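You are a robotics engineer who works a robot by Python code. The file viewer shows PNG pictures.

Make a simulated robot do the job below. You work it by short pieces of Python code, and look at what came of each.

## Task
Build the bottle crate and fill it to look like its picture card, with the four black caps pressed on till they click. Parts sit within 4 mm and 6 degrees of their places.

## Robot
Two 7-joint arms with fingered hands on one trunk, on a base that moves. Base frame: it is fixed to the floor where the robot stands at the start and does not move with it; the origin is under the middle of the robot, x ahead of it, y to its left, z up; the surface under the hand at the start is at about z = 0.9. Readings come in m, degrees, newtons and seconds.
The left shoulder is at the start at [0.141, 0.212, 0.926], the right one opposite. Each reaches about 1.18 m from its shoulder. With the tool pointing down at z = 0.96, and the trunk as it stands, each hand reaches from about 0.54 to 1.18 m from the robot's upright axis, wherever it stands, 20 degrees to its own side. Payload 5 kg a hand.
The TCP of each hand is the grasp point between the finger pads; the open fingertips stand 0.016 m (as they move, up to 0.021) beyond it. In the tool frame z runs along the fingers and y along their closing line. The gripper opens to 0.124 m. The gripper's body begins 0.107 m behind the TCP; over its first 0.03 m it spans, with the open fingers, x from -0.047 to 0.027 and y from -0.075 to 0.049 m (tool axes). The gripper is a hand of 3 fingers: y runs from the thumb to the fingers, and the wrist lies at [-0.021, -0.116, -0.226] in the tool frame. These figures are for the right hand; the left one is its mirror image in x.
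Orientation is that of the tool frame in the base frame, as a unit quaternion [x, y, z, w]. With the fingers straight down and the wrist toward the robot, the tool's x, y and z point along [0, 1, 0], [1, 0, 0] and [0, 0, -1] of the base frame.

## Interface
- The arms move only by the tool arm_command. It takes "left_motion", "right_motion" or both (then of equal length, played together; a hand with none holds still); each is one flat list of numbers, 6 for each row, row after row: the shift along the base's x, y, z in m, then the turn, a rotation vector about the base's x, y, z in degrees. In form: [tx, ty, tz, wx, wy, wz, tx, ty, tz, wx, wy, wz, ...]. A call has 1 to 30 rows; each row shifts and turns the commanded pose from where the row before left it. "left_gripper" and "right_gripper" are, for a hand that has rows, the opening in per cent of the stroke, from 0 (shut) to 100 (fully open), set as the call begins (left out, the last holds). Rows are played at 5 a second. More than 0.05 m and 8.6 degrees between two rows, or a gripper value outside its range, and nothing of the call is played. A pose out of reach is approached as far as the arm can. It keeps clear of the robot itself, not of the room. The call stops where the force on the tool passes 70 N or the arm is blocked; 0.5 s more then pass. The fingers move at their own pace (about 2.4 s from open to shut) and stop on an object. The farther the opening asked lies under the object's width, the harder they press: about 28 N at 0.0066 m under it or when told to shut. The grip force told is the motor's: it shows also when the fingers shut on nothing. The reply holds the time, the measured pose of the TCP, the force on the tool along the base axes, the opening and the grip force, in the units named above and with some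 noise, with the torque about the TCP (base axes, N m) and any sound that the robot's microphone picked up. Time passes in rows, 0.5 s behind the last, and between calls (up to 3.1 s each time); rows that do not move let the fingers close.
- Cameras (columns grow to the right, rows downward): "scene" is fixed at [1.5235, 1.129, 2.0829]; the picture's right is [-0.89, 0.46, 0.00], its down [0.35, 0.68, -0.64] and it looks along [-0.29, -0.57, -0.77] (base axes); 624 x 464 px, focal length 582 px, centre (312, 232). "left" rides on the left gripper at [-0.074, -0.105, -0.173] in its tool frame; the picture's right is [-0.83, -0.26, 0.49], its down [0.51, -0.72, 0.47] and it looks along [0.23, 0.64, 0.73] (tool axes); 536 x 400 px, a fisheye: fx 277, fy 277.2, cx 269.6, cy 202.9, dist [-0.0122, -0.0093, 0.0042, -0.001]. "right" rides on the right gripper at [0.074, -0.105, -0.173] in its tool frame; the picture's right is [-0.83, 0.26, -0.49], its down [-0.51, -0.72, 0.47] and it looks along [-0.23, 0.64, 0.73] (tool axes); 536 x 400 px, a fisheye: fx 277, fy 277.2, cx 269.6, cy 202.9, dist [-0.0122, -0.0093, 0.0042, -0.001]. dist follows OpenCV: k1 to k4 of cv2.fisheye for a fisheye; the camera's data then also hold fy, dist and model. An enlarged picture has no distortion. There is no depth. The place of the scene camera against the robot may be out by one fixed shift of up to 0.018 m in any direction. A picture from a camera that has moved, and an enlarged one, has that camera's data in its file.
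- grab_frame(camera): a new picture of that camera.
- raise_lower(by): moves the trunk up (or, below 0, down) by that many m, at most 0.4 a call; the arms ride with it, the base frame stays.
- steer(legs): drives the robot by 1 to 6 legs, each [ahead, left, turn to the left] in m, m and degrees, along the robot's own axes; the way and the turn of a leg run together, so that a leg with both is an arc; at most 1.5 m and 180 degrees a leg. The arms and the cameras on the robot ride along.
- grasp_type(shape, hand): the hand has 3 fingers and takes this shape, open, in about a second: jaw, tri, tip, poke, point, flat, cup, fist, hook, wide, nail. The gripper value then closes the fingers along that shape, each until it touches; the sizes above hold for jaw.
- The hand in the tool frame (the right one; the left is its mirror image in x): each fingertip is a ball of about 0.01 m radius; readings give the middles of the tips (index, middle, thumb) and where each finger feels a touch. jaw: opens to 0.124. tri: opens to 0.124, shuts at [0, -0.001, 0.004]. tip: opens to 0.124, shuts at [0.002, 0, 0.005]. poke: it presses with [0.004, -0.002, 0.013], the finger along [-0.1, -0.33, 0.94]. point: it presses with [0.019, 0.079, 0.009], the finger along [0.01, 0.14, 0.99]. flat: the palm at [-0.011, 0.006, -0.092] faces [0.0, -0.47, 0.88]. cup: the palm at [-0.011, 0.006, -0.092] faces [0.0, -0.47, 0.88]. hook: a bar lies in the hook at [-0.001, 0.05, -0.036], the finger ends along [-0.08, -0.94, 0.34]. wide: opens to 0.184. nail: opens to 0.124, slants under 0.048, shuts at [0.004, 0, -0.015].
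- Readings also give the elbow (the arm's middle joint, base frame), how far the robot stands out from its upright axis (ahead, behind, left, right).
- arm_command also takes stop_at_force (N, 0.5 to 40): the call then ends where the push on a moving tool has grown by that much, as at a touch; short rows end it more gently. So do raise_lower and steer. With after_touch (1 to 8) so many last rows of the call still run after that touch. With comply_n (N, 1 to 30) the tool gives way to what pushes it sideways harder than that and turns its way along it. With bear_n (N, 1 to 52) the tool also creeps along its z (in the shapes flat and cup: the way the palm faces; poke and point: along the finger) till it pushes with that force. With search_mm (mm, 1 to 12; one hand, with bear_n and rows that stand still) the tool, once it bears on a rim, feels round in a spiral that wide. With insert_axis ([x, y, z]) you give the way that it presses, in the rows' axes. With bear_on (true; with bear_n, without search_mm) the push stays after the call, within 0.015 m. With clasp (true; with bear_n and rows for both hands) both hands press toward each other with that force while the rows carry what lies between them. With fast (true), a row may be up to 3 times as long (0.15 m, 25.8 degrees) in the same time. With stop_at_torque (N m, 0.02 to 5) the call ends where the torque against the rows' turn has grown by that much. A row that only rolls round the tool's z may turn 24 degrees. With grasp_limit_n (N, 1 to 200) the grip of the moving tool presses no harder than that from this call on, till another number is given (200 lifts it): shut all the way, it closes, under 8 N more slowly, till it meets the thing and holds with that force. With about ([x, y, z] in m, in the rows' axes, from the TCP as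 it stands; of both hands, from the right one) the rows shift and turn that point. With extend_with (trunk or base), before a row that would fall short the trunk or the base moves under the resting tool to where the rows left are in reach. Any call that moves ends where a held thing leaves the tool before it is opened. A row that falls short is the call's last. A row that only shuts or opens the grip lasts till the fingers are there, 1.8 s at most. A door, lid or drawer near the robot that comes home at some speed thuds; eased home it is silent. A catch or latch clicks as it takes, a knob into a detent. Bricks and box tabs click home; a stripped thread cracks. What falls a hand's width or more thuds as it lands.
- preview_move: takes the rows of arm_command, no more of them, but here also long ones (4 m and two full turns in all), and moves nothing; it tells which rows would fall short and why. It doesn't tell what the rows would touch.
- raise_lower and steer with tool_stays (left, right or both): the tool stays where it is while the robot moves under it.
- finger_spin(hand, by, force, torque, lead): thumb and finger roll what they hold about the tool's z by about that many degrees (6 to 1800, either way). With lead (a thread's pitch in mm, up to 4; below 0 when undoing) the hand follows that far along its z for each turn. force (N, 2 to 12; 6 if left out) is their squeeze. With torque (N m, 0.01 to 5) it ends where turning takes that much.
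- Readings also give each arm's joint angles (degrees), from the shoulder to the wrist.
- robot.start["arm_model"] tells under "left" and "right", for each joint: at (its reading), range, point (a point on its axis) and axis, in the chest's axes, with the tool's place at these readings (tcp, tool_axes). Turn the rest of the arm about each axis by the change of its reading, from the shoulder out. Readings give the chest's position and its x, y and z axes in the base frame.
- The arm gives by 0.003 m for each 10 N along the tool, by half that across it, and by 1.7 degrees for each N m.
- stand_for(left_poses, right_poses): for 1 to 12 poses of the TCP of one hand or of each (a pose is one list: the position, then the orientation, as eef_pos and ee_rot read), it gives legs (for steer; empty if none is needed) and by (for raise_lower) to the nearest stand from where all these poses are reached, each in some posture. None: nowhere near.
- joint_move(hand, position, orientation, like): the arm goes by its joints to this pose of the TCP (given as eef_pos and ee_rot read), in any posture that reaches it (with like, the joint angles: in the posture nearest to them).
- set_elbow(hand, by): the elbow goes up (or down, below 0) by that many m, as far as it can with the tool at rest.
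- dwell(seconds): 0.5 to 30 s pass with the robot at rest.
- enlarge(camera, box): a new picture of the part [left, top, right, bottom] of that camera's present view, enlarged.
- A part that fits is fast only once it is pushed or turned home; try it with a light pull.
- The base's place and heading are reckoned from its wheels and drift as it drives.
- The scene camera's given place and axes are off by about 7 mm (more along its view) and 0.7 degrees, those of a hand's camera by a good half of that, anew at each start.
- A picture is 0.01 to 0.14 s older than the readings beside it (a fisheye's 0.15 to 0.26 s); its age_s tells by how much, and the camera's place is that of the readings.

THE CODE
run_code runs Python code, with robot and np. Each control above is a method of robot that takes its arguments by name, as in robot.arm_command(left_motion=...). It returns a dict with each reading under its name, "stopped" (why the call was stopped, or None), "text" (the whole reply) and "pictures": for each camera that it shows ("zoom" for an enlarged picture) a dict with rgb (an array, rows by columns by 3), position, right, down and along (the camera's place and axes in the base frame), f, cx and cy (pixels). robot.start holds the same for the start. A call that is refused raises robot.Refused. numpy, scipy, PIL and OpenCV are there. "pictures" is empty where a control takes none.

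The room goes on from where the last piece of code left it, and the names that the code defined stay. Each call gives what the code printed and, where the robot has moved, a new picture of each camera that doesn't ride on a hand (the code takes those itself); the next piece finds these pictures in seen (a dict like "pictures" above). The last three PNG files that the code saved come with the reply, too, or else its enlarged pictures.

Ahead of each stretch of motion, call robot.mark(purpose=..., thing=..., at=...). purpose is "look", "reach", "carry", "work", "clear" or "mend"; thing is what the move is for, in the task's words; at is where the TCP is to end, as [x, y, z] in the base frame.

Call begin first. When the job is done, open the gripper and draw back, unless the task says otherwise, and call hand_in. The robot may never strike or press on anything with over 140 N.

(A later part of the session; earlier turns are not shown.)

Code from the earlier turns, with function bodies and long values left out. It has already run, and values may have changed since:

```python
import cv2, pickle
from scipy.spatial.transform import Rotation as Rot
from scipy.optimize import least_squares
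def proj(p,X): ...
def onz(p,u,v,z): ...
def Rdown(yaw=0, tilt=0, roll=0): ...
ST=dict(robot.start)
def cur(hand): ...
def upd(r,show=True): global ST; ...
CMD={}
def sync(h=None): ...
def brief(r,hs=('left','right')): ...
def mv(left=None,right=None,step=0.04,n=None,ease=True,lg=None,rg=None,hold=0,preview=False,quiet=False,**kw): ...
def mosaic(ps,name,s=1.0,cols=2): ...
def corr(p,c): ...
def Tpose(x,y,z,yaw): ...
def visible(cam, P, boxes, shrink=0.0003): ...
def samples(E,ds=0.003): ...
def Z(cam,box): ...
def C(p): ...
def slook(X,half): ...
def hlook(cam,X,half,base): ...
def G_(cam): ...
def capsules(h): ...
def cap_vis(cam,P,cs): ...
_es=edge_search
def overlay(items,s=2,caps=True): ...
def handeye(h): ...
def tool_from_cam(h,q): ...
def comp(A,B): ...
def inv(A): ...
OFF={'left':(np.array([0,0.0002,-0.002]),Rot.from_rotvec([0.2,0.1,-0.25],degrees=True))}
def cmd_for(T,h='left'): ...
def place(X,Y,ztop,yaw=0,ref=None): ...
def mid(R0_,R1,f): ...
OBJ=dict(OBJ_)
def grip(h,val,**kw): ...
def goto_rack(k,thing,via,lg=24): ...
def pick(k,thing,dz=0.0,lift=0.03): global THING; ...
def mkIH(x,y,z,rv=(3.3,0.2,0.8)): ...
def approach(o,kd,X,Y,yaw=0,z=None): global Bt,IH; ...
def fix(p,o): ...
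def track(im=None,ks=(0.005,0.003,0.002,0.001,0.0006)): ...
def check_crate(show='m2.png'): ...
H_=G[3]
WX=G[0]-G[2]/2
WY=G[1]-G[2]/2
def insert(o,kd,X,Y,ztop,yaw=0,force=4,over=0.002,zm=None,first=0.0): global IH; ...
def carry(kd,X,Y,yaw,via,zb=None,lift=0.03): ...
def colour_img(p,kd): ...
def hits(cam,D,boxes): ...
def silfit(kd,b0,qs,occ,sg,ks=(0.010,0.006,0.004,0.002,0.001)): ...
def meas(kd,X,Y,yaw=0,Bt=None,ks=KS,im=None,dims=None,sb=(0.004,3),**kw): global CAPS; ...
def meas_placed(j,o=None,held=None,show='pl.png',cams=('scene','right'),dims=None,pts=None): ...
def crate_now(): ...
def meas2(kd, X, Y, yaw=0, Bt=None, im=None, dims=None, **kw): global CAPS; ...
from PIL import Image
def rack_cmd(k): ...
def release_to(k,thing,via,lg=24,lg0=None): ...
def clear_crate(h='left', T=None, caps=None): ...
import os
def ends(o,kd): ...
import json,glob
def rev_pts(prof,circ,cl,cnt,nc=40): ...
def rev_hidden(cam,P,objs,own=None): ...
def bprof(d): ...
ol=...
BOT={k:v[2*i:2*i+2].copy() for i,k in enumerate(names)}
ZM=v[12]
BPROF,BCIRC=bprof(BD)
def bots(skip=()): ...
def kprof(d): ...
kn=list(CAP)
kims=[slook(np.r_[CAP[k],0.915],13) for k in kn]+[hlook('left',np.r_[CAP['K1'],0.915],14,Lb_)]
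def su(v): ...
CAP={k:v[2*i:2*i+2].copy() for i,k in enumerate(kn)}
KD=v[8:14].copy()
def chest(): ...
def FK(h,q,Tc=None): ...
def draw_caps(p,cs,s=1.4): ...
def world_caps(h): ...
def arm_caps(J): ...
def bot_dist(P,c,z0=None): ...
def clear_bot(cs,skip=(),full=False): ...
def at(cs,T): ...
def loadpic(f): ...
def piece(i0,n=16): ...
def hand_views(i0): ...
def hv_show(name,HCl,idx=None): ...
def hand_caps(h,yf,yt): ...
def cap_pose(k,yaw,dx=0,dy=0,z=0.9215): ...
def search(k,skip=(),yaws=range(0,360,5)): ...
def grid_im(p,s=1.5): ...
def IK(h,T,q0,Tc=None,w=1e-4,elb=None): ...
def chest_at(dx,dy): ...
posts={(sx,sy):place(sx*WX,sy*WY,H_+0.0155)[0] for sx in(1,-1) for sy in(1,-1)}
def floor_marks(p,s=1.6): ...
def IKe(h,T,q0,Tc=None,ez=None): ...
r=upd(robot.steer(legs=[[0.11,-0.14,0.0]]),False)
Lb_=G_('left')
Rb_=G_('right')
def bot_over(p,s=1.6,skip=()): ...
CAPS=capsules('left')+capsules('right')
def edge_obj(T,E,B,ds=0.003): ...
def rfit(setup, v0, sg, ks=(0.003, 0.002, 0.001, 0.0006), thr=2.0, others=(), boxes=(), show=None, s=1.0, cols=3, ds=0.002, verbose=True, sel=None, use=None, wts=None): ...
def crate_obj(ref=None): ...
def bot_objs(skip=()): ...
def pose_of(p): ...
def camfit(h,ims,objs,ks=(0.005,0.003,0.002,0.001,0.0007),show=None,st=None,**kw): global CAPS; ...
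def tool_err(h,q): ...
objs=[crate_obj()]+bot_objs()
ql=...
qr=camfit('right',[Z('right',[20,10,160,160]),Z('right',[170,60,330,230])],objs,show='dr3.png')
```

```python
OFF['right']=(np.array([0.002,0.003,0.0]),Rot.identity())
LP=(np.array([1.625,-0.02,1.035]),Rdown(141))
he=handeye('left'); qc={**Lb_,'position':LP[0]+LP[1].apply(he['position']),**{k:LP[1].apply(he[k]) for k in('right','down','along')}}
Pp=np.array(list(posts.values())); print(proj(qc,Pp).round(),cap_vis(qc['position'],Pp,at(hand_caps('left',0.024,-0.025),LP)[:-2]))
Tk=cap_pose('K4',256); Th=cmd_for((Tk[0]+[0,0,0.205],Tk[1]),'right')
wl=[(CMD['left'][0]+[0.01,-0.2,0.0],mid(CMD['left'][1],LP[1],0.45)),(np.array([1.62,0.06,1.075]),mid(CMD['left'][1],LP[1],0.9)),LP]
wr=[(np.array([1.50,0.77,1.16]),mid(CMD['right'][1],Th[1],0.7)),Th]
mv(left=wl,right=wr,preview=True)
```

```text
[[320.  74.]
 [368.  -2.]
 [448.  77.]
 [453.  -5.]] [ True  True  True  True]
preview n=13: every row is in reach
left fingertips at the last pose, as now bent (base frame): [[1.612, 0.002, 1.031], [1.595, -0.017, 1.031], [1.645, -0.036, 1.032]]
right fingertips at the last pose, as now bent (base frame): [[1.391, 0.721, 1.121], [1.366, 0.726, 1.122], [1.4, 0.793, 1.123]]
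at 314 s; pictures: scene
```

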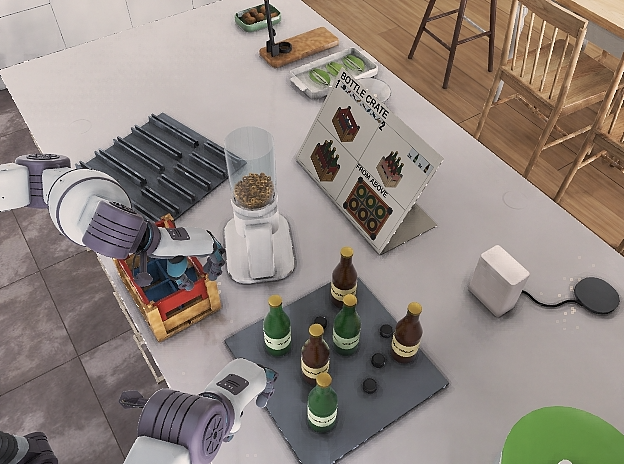

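```python
LP=(np.array([1.605,0.0,1.05]),Rdown(138,20))
qc={**Lb_,'position':LP[0]+LP[1].apply(he['position']),**{k:LP[1].apply(he[k]) for k in('right','down','along')}}
Pp=np.array(list(posts.values())); Pp=np.r_[Pp,Pp+[0,0,0.06],Pp-[0,0,0.12]]; uv=proj(qc,Pp); vv=cap_vis(qc['position'],Pp,at(hand_caps('left',0.024,-0.025),LP)[:-2]); print(qc['position'],uv.round(),vv)
wl=[(CMD['left'][0]+[0.01,-0.2,0.0],mid(CMD['left'][1],LP[1],0.45)),(np.array([1.605,0.08,1.08]),mid(CMD['left'][1],LP[1],0.85)),LP]
if uv[:8,1].min()>10 and vv[:8].all():
    robot.mark(purpose='reach',thing='black cap',at=list(map(float,Th[0])))
    r=mv(left=wl,right=wr,rg=33,step=0.036)
```

```text
[ 1.7675 -0.0446  1.1752] [[345. 132.]
 [391.  64.]
 [462. 117.]
 [467.  47.]
 [320.  89.]
 [375.  33.]
 [442.  56.]
 [452.  10.]
 [381. 203.]
 [416. 122.]
 [479. 207.]
 [486. 115.]] [ True  True  True  True  True  True  True  True  True  True  True  True]
t=317.3 stopped=None
 left p=[1.605, 0.0006, 1.0496] F=[0.1, -0.7, 0.0] T=[0.0, 0.03, -0.03] w=0.0278 g=0.1 q=[40.1, 88.1, -50.0, 115.6, 114.4, -21.2, -40.0] elb=[2.1222, -0.3081, 1.3497]
 right p=[1.3914, 0.7568, 1.1272] F=[-0.5, -0.4, 0.6] T=[0.04, -0.03, -0.01] w=0.0396 g=0.1 q=[73.9, 46.3, -45.7, 66.6, 96.7, -88.6, -61.3] elb=[1.8289, 0.922, 1.2501]
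  * left joints allow a turn about the tool's z of: [170.0, 0.0]
  * right joints allow a turn about the tool's z of: [230.0, -100.0]
at 317 s; pictures: scene
```

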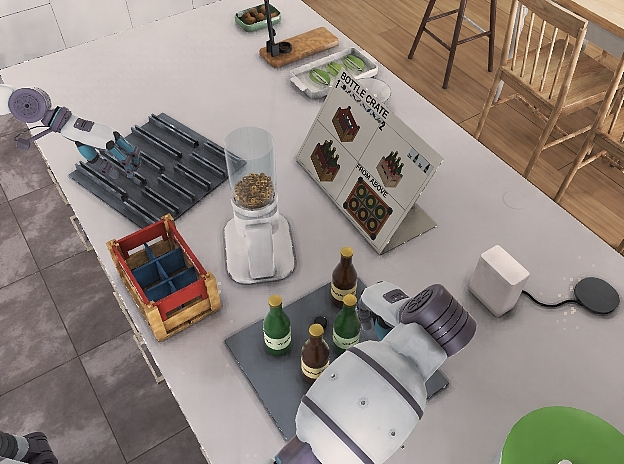

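```python
Sb2=G_('scene'); print('spinner',[onz(C(Sb2),u,v_,z) for u,v_ in((503,455),(520,420),(560,406)) for z in(1.05,)])
Rb_=G_('right'); Lb_=G_('left')
KPROF,KCIRC=kprof(KD)
def cap_objs(skip=()): return [((np.r_[p,ZM],Rot.identity()),KPROF,KCIRC) for k,p in CAP.items() if k not in skip]
def right_views(c,hs=(70,)):
    return [hlook('right',c,h_,Rb_) for h_ in hs]
objs=bot_objs()+cap_objs()
qr=camfit('right',[Z('right',[20,60,280,400]),hlook('right',np.r_[BOT['G2'],1.0],80,Rb_),hlook('right',np.r_[BOT['G3'],1.0],80,Rb_)],objs,show='k4a.png'); Tr=tool_err('right',qr)
mosaic([Rb_,Lb_],'k4b.png',1.6,2)
```

```text
spinner [array([1.3198, 1.0361, 1.05  ]), array([1.2478, 1.0082, 1.05  ]), array([1.1657, 1.0306, 1.05  ])]
  right tool [1.3915 0.7589 1.1268] - reading [ 0.1  2.1 -0.4] [ 0.25  0.05 -0.12] - cmd [2.3 2.9 0.3] [ 0.12 -0.05  0.1 ]
at 317 s; pictures: k4a.png, k4b.png
```

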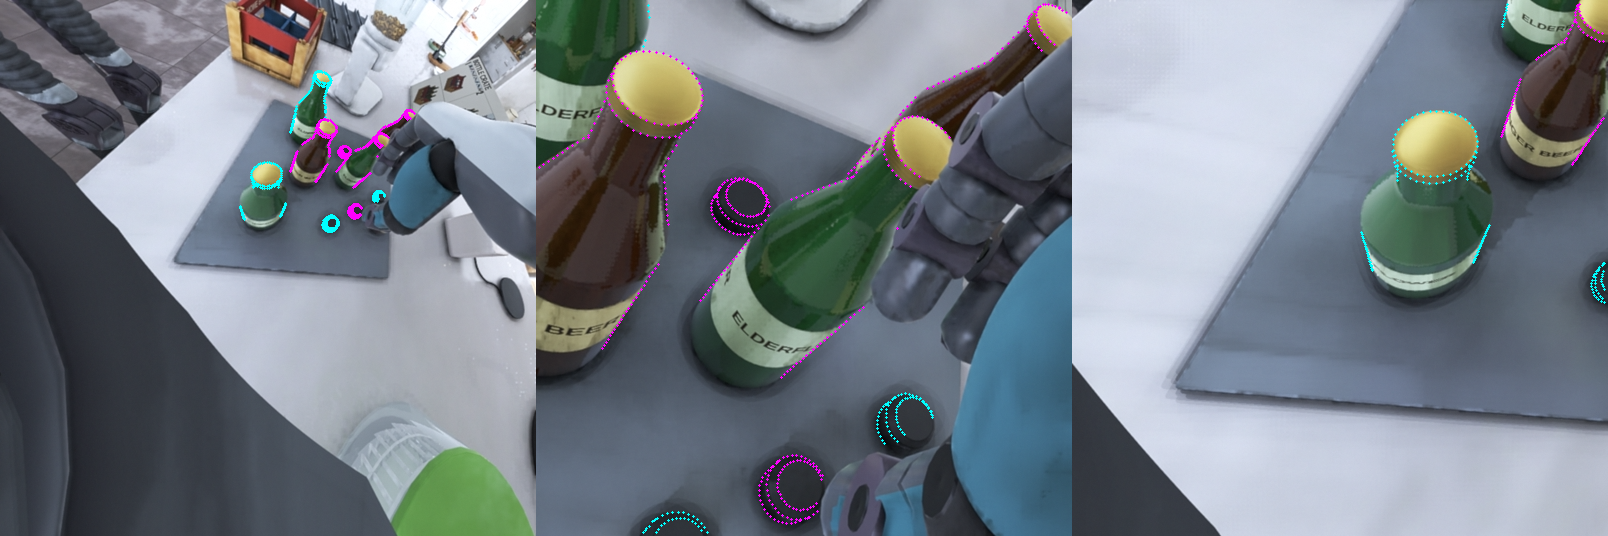

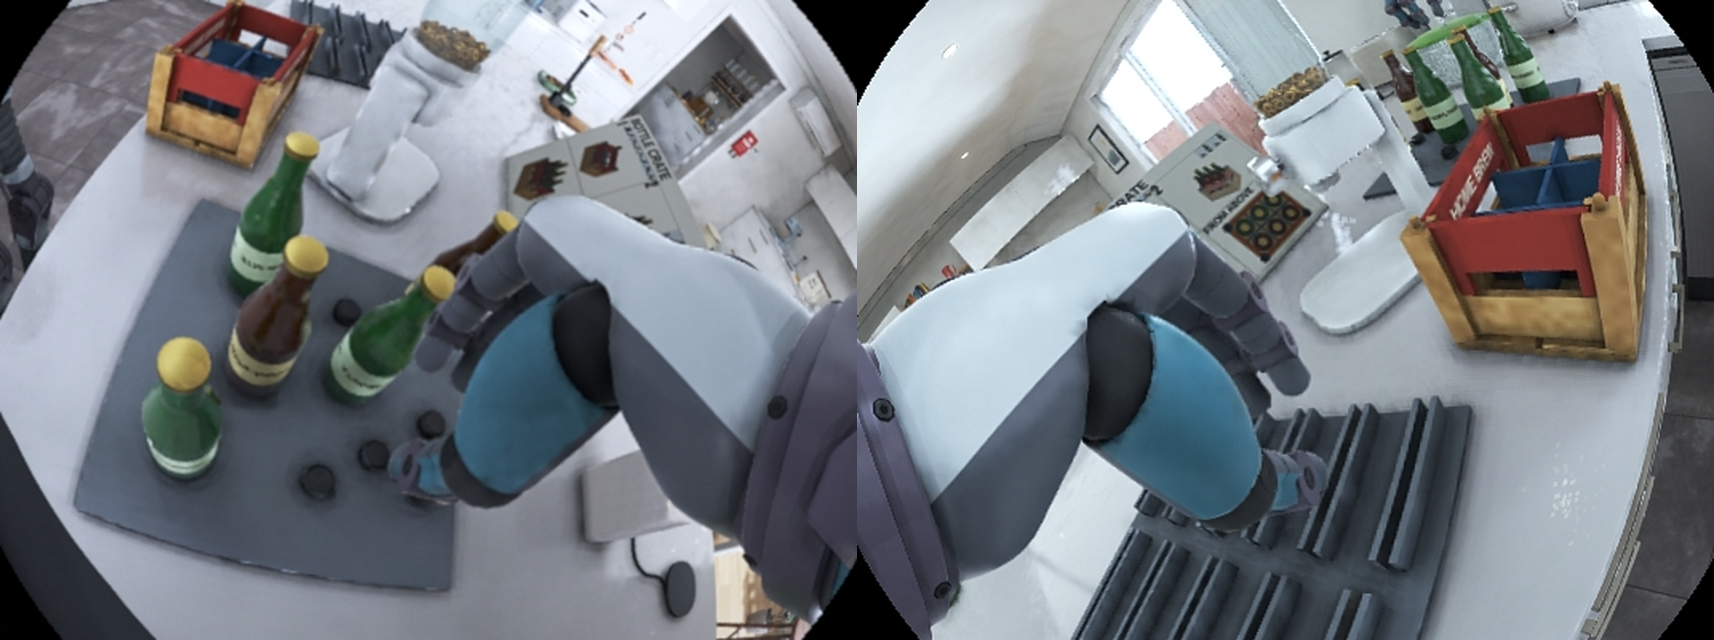

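```python
THING='black cap'
def down_to_cap(k,yaw,dx=0,dy=0,slow=0.945):
    Tk=cmd_for(cap_pose(k,yaw,dx,dy-0.0013),'right')
    robot.mark(purpose='reach',thing='black cap',at=list(map(float,Tk[0])))
    r=mv(right=(np.r_[Tk[0][:2],slow],Tk[1]),step=0.03)
    if r['stopped']: return r
    r=mv(right=(Tk[0]-[0,0,0.004],Tk[1]),n=int(np.ceil((slow-0.9175)/0.005)),ease=False,stop_at_force=2)
    return r
r=down_to_cap('K4',256)
```

```text
t=319.4 stopped=None
 right p=[1.39, 0.7586, 0.9438] F=[-0.4, 0.8, 0.1] T=[0.01, 0.03, 0.02] w=0.0396 g=0.0 q=[63.3, 42.8, -46.5, 59.4, 94.7, -78.6, -72.4] elb=[1.8407, 0.8986, 1.1792]
  * right joints allow a turn about the tool's z of: [230.0, -90.0]
t=321.1 stopped=stopped in row 6 (right hand): the force on the tool changed by as much as was asked; the commanded pose now lies on the row's line, as far along as the tool got
 right p=[1.3886, 0.7585, 0.9225] F=[-0.5, -0.1, 1.7] T=[0.03, -0.07, 0.0] w=0.0397 g=0.0 q=[62.8, 42.4, -47.6, 58.3, 95.1, -77.2, -73.6] elb=[1.838, 0.8961, 1.1751]
  * right_touch: [-, -, [0.0045, -0.0365, 0.0163]]
  * right joints allow a turn about the tool's z of: [240.0, -60.0]
  * stopped in row 6 (right hand): the force on the tool changed by as much as was asked; the commanded pose now lies on the row's line, as far along as the tool got
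at 321 s; pictures: scene
```

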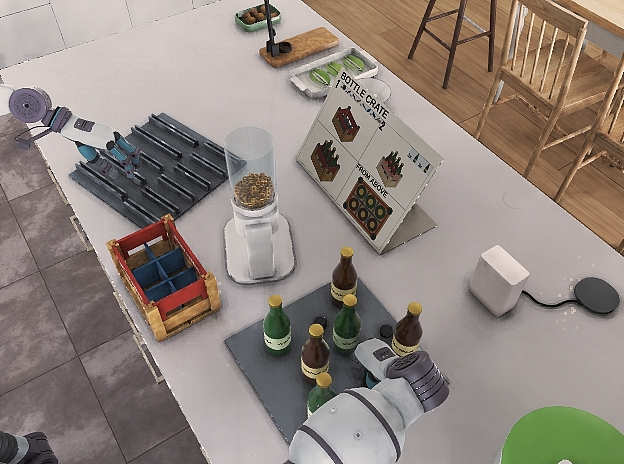

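```python
def look_cap(k,name):
    global Rb_,qr
    Rb_=G_('right'); c=np.r_[CAP[k],0.915]
    ims=[hlook('right',c,35,Rb_),Z('right',[20,20,270,330]),slook(c+[0,0,0.08],60)]
    qr=camfit('right',ims[:2],bot_objs()+cap_objs()); T=tool_err('right',qr)
    print('  cap in tool',(T[1].inv().apply(np.r_[CAP[k],ZM]-T[0])*1e3).round(1),'tips',ST['right_fingertips'],ST.get('right_touch'))
    J,_=FK('right',ST['right_joint angles']); tp=np.array(ST['right_fingertips']); print('  clearance hand',clear_bot(at(hand_caps('right',tp[:2,1].mean(),tp[2,1]),T)),'arm',clear_bot(arm_caps(J)))
    mosaic(ims,name,1.2,3); return T
T=look_cap('K4','k4c.png')
```

```text
right tool [1.3908 0.7592 0.9241] - reading [2.2 0.7 1.6] [ 0.1  -0.12  0.19] - cmd [2.2 0.7 1.6] [ 0.1  -0.12  0.19]
  cap in tool [-2.7  0.2 18.1] tips [[0.0092, 0.03, 0.0052], [-0.0155, 0.0298, 0.0054], [-0.0001, -0.031, 0.0044]] [None, None, [0.0045, -0.0365, 0.0163]]
  clearance hand (np.float64(0.01731303800504698), 'G2', np.int64(2)) arm (np.float64(0.07339637401603741), 'G3', np.int64(1))
at 321 s; pictures: none, as the robot has not moved
```

View /workdir/runs/start0/k4c.png

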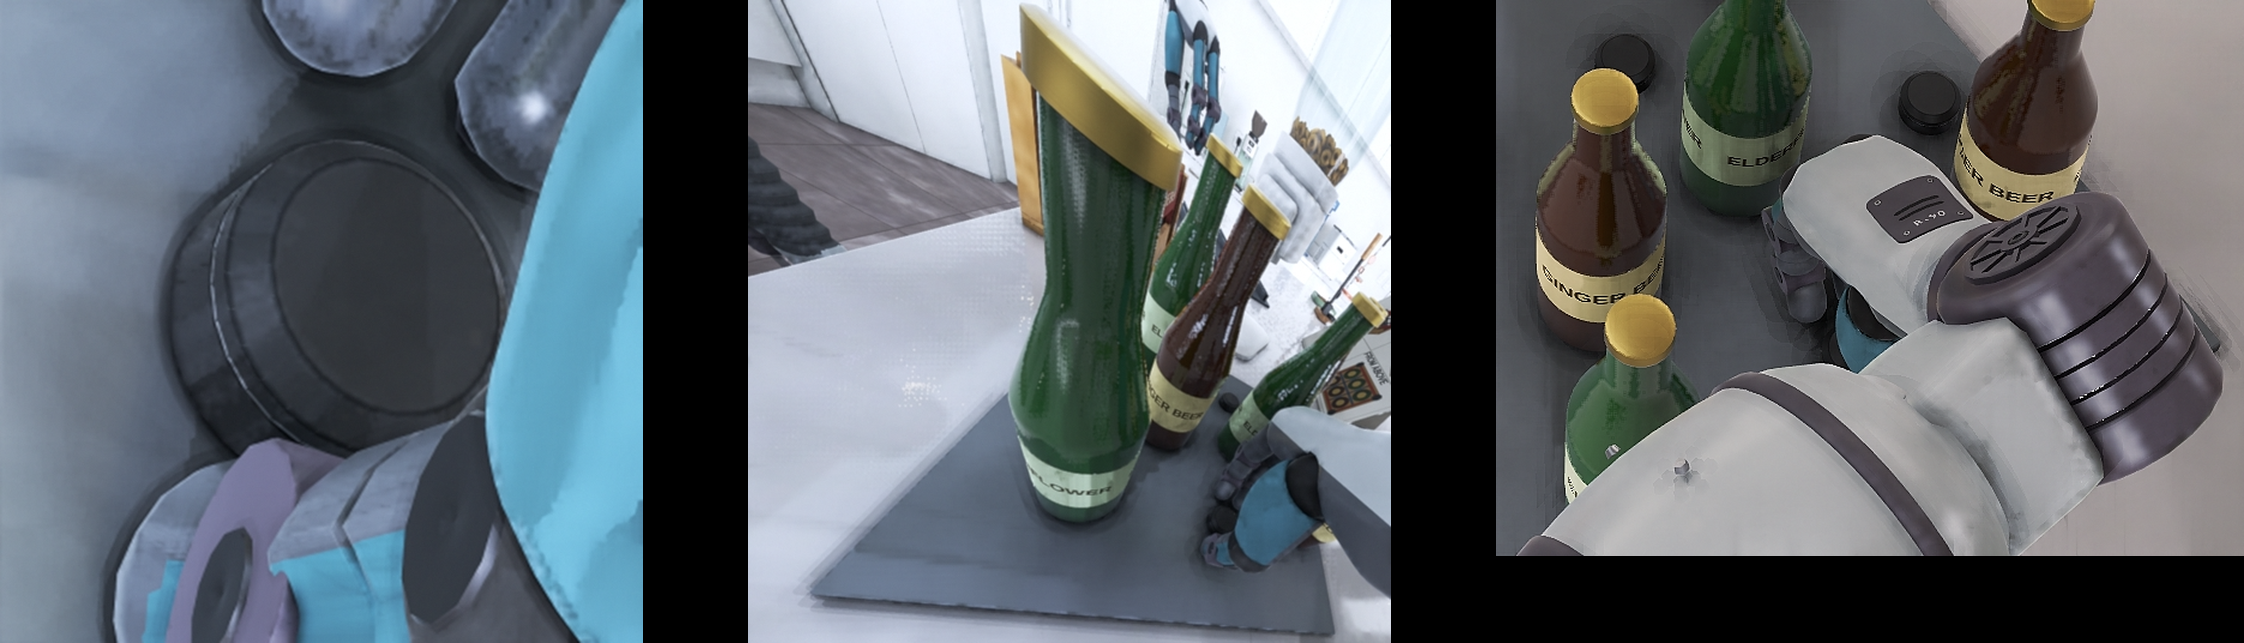

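```python
r=grip('right',0,grasp_limit_n=20)
```

```text
t=322.4 stopped=None
 right p=[1.3887, 0.7583, 0.9224] F=[0.8, 0.3, -0.7] T=[0.01, 0.01, -0.06] w=0.0226 g=13.8 q=[62.8, 42.4, -47.5, 58.2, 95.1, -77.2, -73.7] elb=[1.838, 0.8961, 1.1751]
  * left_mean force: [0.16, 0.0, -0.11]
  * right_mean force: [0.0, 0.06, 0.9]
  * right_touch: [[0.0064, 0.015, 0.0055], [-0.0102, 0.0149, 0.0042], [0.0009, -0.0126, 0.0043]]
  * right joints allow a turn about the tool's z of: [240.0, -60.0]
at 322 s; pictures: scene
```

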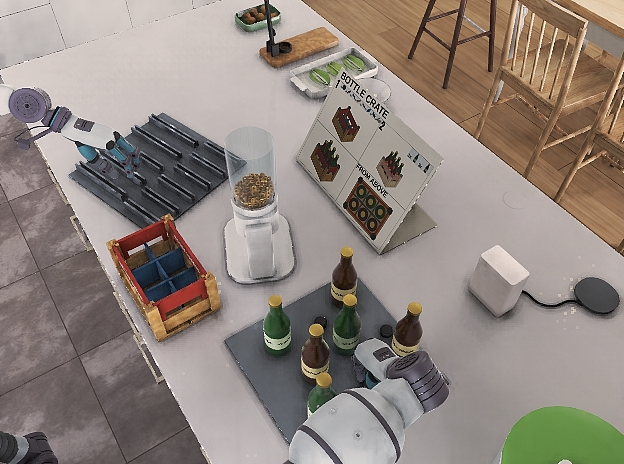

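```python
def held_fit(prof,circ,T0,show=None,half=35,sg=(0.002,4),centre=0.008,ks=(0.002,0.0015,0.001,0.0006),thr=1.0):
    # pose of a held round thing in the right tool's frame, from the right camera alone
    global CAPS
    Rb=G_('right'); q=C(Rb); Tt=tool_from_cam('right',q); B0=comp(Tt,T0); im=hlook('right',B0[0]+B0[1].apply([0,0,centre]),half,Rb); im={**im,**pose_of(q)}
    tp=np.array(ST['right_fingertips']); CAPS=at(hand_caps('right',tp[:2,1].mean(),tp[2,1])[6:9],Tt)
    def su(v): return [im],[(comp(Tt,(T0[0]+v[:3],Rot.from_rotvec([v[3],v[4],0],degrees=True)*T0[1])),prof,circ)]
    v=rfit(su,np.zeros(5),[sg[0]]*3+[sg[1]]*2,ks=ks,thr=thr,show=show,s=1.4,cols=1)
    T=(T0[0]+v[:3],Rot.from_rotvec([v[3],v[4],0],degrees=True)*T0[1]); print('  bottom in tool',(T[0]*1e3).round(2),'axis',T[1].apply([0,0,1]).round(4),'sd',(rfit.sd*[1e3,1e3,1e3,1,1]).round(2)); return T
FLIP=Rot.from_rotvec([180,0,0],degrees=True)
IHk=held_fit(KPROF,KCIRC,(np.array([-0.0035,0.001,0.017]),FLIP),show='k4d.png'); print(ST['right_fingertips'],ST['right_touch'])
```

```text
fit [(0, 0, 56, 0.14)]
  bottom in tool [-0.72 -4.31  9.08] axis [ 0.1299  0.0118 -0.9915] sd [0.3  0.57 0.81 0.49 0.37]
[[0.0094, 0.0216, 0.0045], [-0.0163, 0.0199, 0.0036], [0.0012, -0.0205, 0.0024]] [[0.0064, 0.015, 0.0055], [-0.0102, 0.0149, 0.0042], [0.0009, -0.0126, 0.0043]]
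at 322 s; pictures: k4d.png
```

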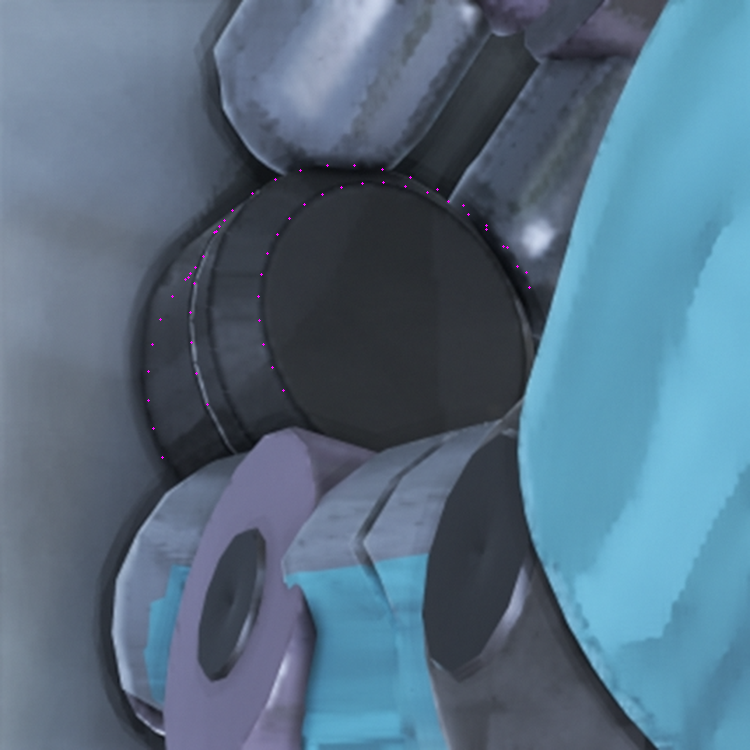

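View /workdir/runs/start0/k4d.png

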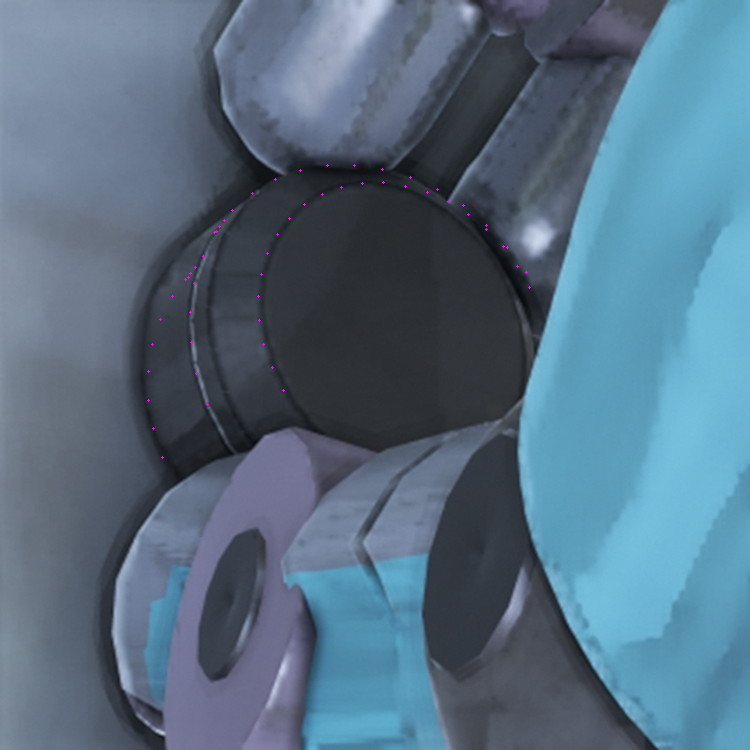

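```python
fs=sorted(glob.glob('pics/*_zoom.json'),key=lambda f:int(os.path.basename(f).split('_')[0]))
pk=loadpic(fs[-4]); print(fs[-4],pk['f']); pk={**pk,**qr,'cam':'right'}
def kprof(d):
    r0,r1,rt,z1,H,zg=d
    return [(r0,0),(r0,zg),(r1,zg+1e-5),(r1,z1),(rt,H)],[(r0,0),(r0,zg),(r1,z1),(rt,H)]
kk=[fix(p,ol) for p in kims[1:]]+[pk]
def su(v):
    prof,circ=kprof(v[8:14]); return kk[:-1]+[{**pk,'position':pk['position']+v[14:17]}],[((np.r_[v[2*i:2*i+2],ZM],Rot.identity()),prof,circ) for i in range(4)]
CAPS=[]
v=rfit(su,np.r_[np.concatenate([CAP[k] for k in kn]),0.0149,0.0146,0.0117,0.0125,0.0158,0.0098,0,0,0],[0.001]*8+[0.0005,0.0005,0.0005,0.001,0.001,0.001]+[0.001]*3,ks=(0.001,0.0007,0.0005,0.0004),thr=0.8,others=bots(),show='cap2.png',cols=3,s=1.3,ds=0.001)
print(v[:8].reshape(4,2),v[8:],rfit.sd*1e3)
```

```text
pics/1062_zoom.json 1999.5
  fit [(0, 1, 143, 0.09), (1, 2, 146, 0.09), (2, 3, 146, 0.08), (3, 0, 123, 0.08), (4, 2, 1, 0.1), (4, 3, 135, 0.09)]
[[1.389  0.5736]
 [1.2748 0.6737]
 [1.3359 0.7223]
 [1.3882 0.7596]] [ 0.0149  0.0148  0.0117  0.0125  0.0155  0.0091 -0.0008 -0.0006 -0.0014] [0.0823 0.0459 0.0354 0.0318 0.0312 0.0302 0.0293 0.0291 0.0187 0.0155 0.014  0.0592 0.0561 0.0622 0.1253 0.1204 0.2437]
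at 322 s; pictures: none, as the robot has not moved
```

View /workdir/runs/start0/cap2.png

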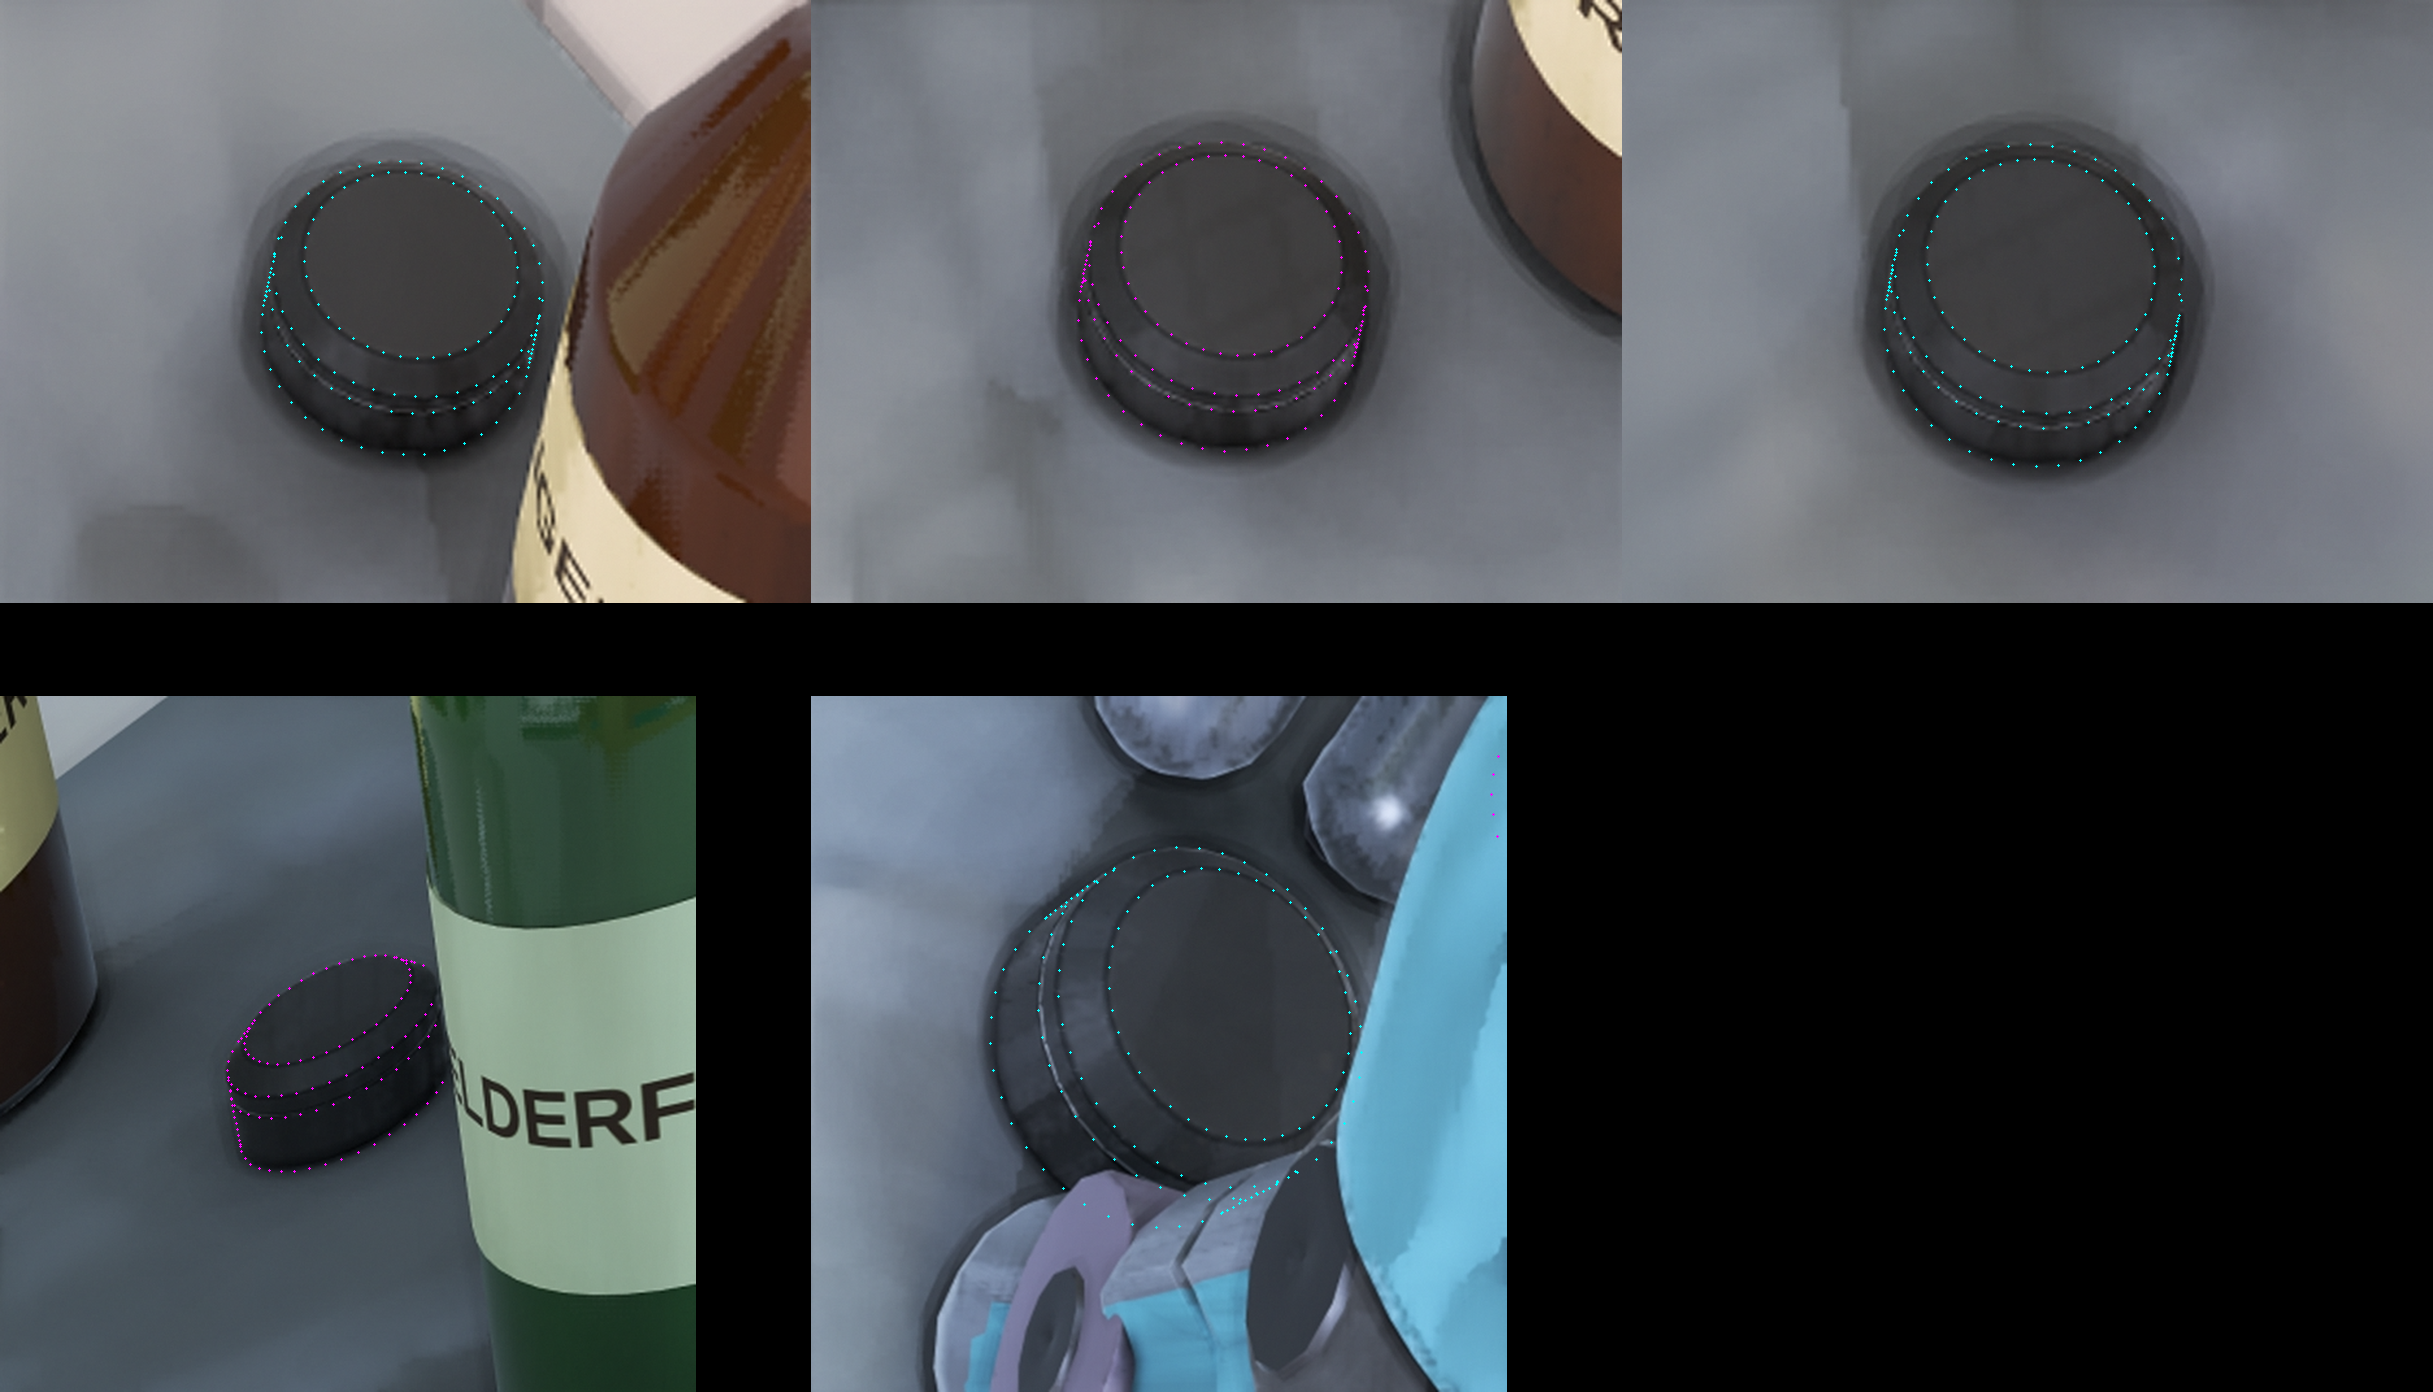

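```python
KD=v[8:14].copy(); KPROF,KCIRC=kprof(KD)
for i,k in enumerate(kn): CAP[k]=v[2*i:2*i+2].copy()
def tool_for(P,yaw,IHr):
    # tool pose that puts the held thing upright with its bottom centre at P
    R0_=Rdown(yaw); a=(R0_*IHr[1]).apply([0,0,1]); ax=np.cross(a,[0,0,1]); R=Rot.from_rotvec(ax/max(np.linalg.norm(ax),1e-9)*np.arcsin(min(1,np.linalg.norm(ax))))*R0_
    return P-R.apply(IHr[0]),R
def carry_cap(k,post,yaw,via,zh=0.014):
    global IHk
    IHk=(np.array([-0.0018,0.002,0.0165]),FLIP)
    Th=cmd_for(tool_for(place(post[0]*WX,post[1]*WY,H_+zh)[0],yaw,IHk),'right')
    robot.mark(purpose='carry',thing='black cap',at=list(map(float,Th[0])))
    P0,R0_=CMD['right']
    r=mv(right=(P0+[0,0,0.016],R0_),n=2)
    if r['stopped'] or r['right_width']<0.019: return r
    CAP.pop(k,None)
    w=[(np.array(p),mid(R0_,Th[1],f)) for p,f in via(P0,Th[0])]+[(Th[0]+[0,0,0.02],Th[1]),Th]
    return mv(right=w,step=0.036)
r=carry_cap('K4',(1,1),215,lambda P0,Pt:[(np.r_[P0[:2],1.10],0),((P0[0]+0.02,P0[1]-0.02,1.135),0.03),((1.575,0.50,1.13),0.6),((1.575,0.25,1.095),1.0)])
```

```text
t=323.3 stopped=None
 right p=[1.3889, 0.7577, 0.9407] F=[-0.5, 0.4, 0.3] T=[0.0, 0.0, -0.05] w=0.0214 g=18.1 q=[63.3, 42.9, -47.2, 59.4, 95.1, -78.0, -72.5] elb=[1.8405, 0.8971, 1.1766]
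  * right_touch: [[0.0064, 0.0147, 0.005], [-0.0108, 0.0146, 0.0048], [0.0002, -0.0137, 0.0041]]
  * right joints allow a turn about the tool's z of: [230.0, -70.0]
t=328.8 stopped=None
 right p=[1.5751, 0.1832, 1.0581] F=[-0.1, -1.0, 0.2] T=[-0.03, -0.05, 0.03] w=0.0214 g=20.5 q=[67.7, 14.2, -67.1, 107.4, 37.2, -84.5, 43.9] elb=[1.7462, 0.6786, 1.1414]
  * right_touch: [[0.0064, 0.0134, 0.0047], [-0.0113, 0.0139, 0.0051], [-0.0004, -0.0126, 0.0047]]
  * right joints allow a turn about the tool's z of: [50.0, -210.0]
at 329 s; pictures: scene
```

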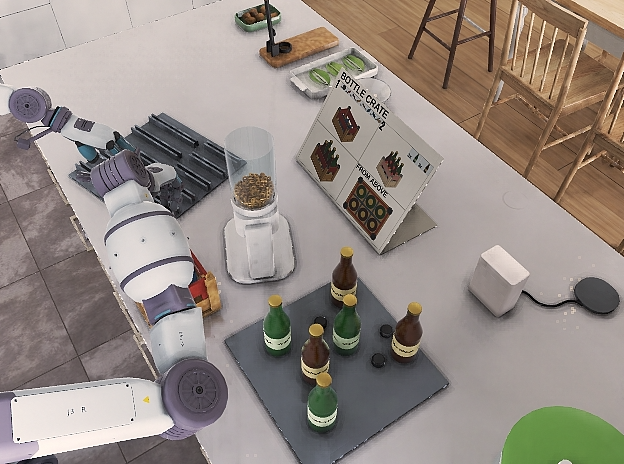

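```python
DONE=[]; LFIX=None
PEG=[(0.004,0),(0.004,0.0055),(0.0027,0.008)]
def done_caps(): return [((place(a*WX,b*WY,H_)[0],Rot.identity()),KPROF) for a,b in DONE]
def meas_cap(post,B0=None,show='cap_m.png',sg=(0.003,3)):
    global CAPS,LFIX,Rb_,Lb_
    if B0 is None: B0=comp((CMD['right'][0]+OFF['right'][0],CMD['right'][1]),IHk)
    Rb_=G_('right'); Lb_=G_('left'); c=B0[0]+[0,0,0.002]; tc=OBJ['crate1'][:3]+[0,0,0.07]
    ims=[hlook('right',c,45,Rb_),hlook('left',c,24,Lb_),slook(c,16),hlook('right',tc,110,Rb_),hlook('left',tc,85,Lb_),slook(tc,62)]
    tp=np.array(ST['right_fingertips']); Tt=tool_from_cam('right',C(Rb_)); J,_=FK('right',ST['right_joint angles'])
    hc=at(hand_caps('right',tp[:2,1].mean(),tp[2,1]),Tt); CAPS=hc[:-3]+arm_caps(J)[:3]+capsules('left'); others=done_caps()+[(B0,[(0.018,-0.002),(0.018,0.018)])]
    st={'right':pose_of(C(Rb_)),'left':LFIX or pose_of(C(Lb_)),'scene':pose_of(C(ims[2]))}; E0=crate_obj()
    def cams(v): b={'right':corr(st['right'],v[0:6]),'left':corr(st['left'],v[6:12]),'scene':st['scene']}; return [{**p,**b[p['cam']]} for p in ims]
    r0=OBJ['crate1']
    def refp(v): return r0+[v[12],v[13],0,v[14]]
    v=rfit(lambda v:(cams(v),[(Tpose(*refp(v)),)+E0[1:]]),np.zeros(15),[0.002]*3+[0.003]*3+([0.0005]*3+[0.0005]*3 if LFIX else [0.002]*3+[0.003]*3)+[0.002,0.002,0.5],ks=(0.004,0.003,0.002,0.001,0.0006),others=others,verbose=False)
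    ref=refp(v); cs=cams(v); print('  crate moved',(v[12:]*[1e3,1e3,1]).round(2)); OBJ['crate1']=ref; LFIX=pose_of(cs[1]); Tt=tool_err('right',cs[0])
    hc=at(hand_caps('right',tp[:2,1].mean(),tp[2,1]),Tt); CAPS=[(a,b,r_-0.001) for a,b,r_ in hc[:-3]]+arm_caps(J)[:3]
    if ST['right_grip_force']>3: B0=comp(Tt,IHk)
    Tc=Tpose(*ref); Br=[b for b in crate_now()[1]]
    def pose(u): return B0[0]+u[:3],Rot.from_rotvec([u[3],u[4],0],degrees=True)*B0[1]
    u=rfit(lambda u:(cs[:3],[(pose(u),KPROF,KCIRC)]),np.zeros(5),[sg[0]]*3+[sg[1]]*2,ks=(0.002,0.0015,0.001,0.0006,0.0004),thr=0.8,boxes=[(Tc[0],Tc[1],Br)],others=done_caps(),show=show,s=1.3)
    B=pose(u); pg=place(post[0]*WX,post[1]*WY,H_)[0]; a=B[1].apply([0,0,1]); ih=comp(inv(Tt),B)
    print('  cap - post (mm)',((B[0]-pg)*1e3).round(2),'lean',np.degrees(a[:2]).round(2),'sd',(rfit.sd*[1e3,1e3,1e3,1,1]).round(2),'in tool',(ih[0]*1e3).round(1),np.degrees(ih[1].apply([0,0,1])[:2]).round(1))
    return {'B':B,'ih':ih,'Tt':Tt,'pg':pg,'cs':cs}
oc=meas_cap((1,1),show='k4e.png')
```

```text
crate moved [1.17 0.83 0.61]
  right tool [1.5764 0.1828 1.0531] - reading [ 1.3 -0.4 -5. ] [ 0.28 -0.83  0.61] - cmd [ 2.2  1.7 -2.6] [ 0.23 -0.68  0.69]
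  fit [(0, 0, 73, 0.13), (1, 0, 75, 0.16), (2, 0, 42, 0.15)]
  cap - post (mm) [-1.19 -1.46 13.64] lean [3.  0.1] sd [0.06 0.04 0.04 0.17 0.21] in tool [-1.3  1.5 14.2] [ 1.9 -3.2]
at 329 s; pictures: none, as the robot has not moved
```

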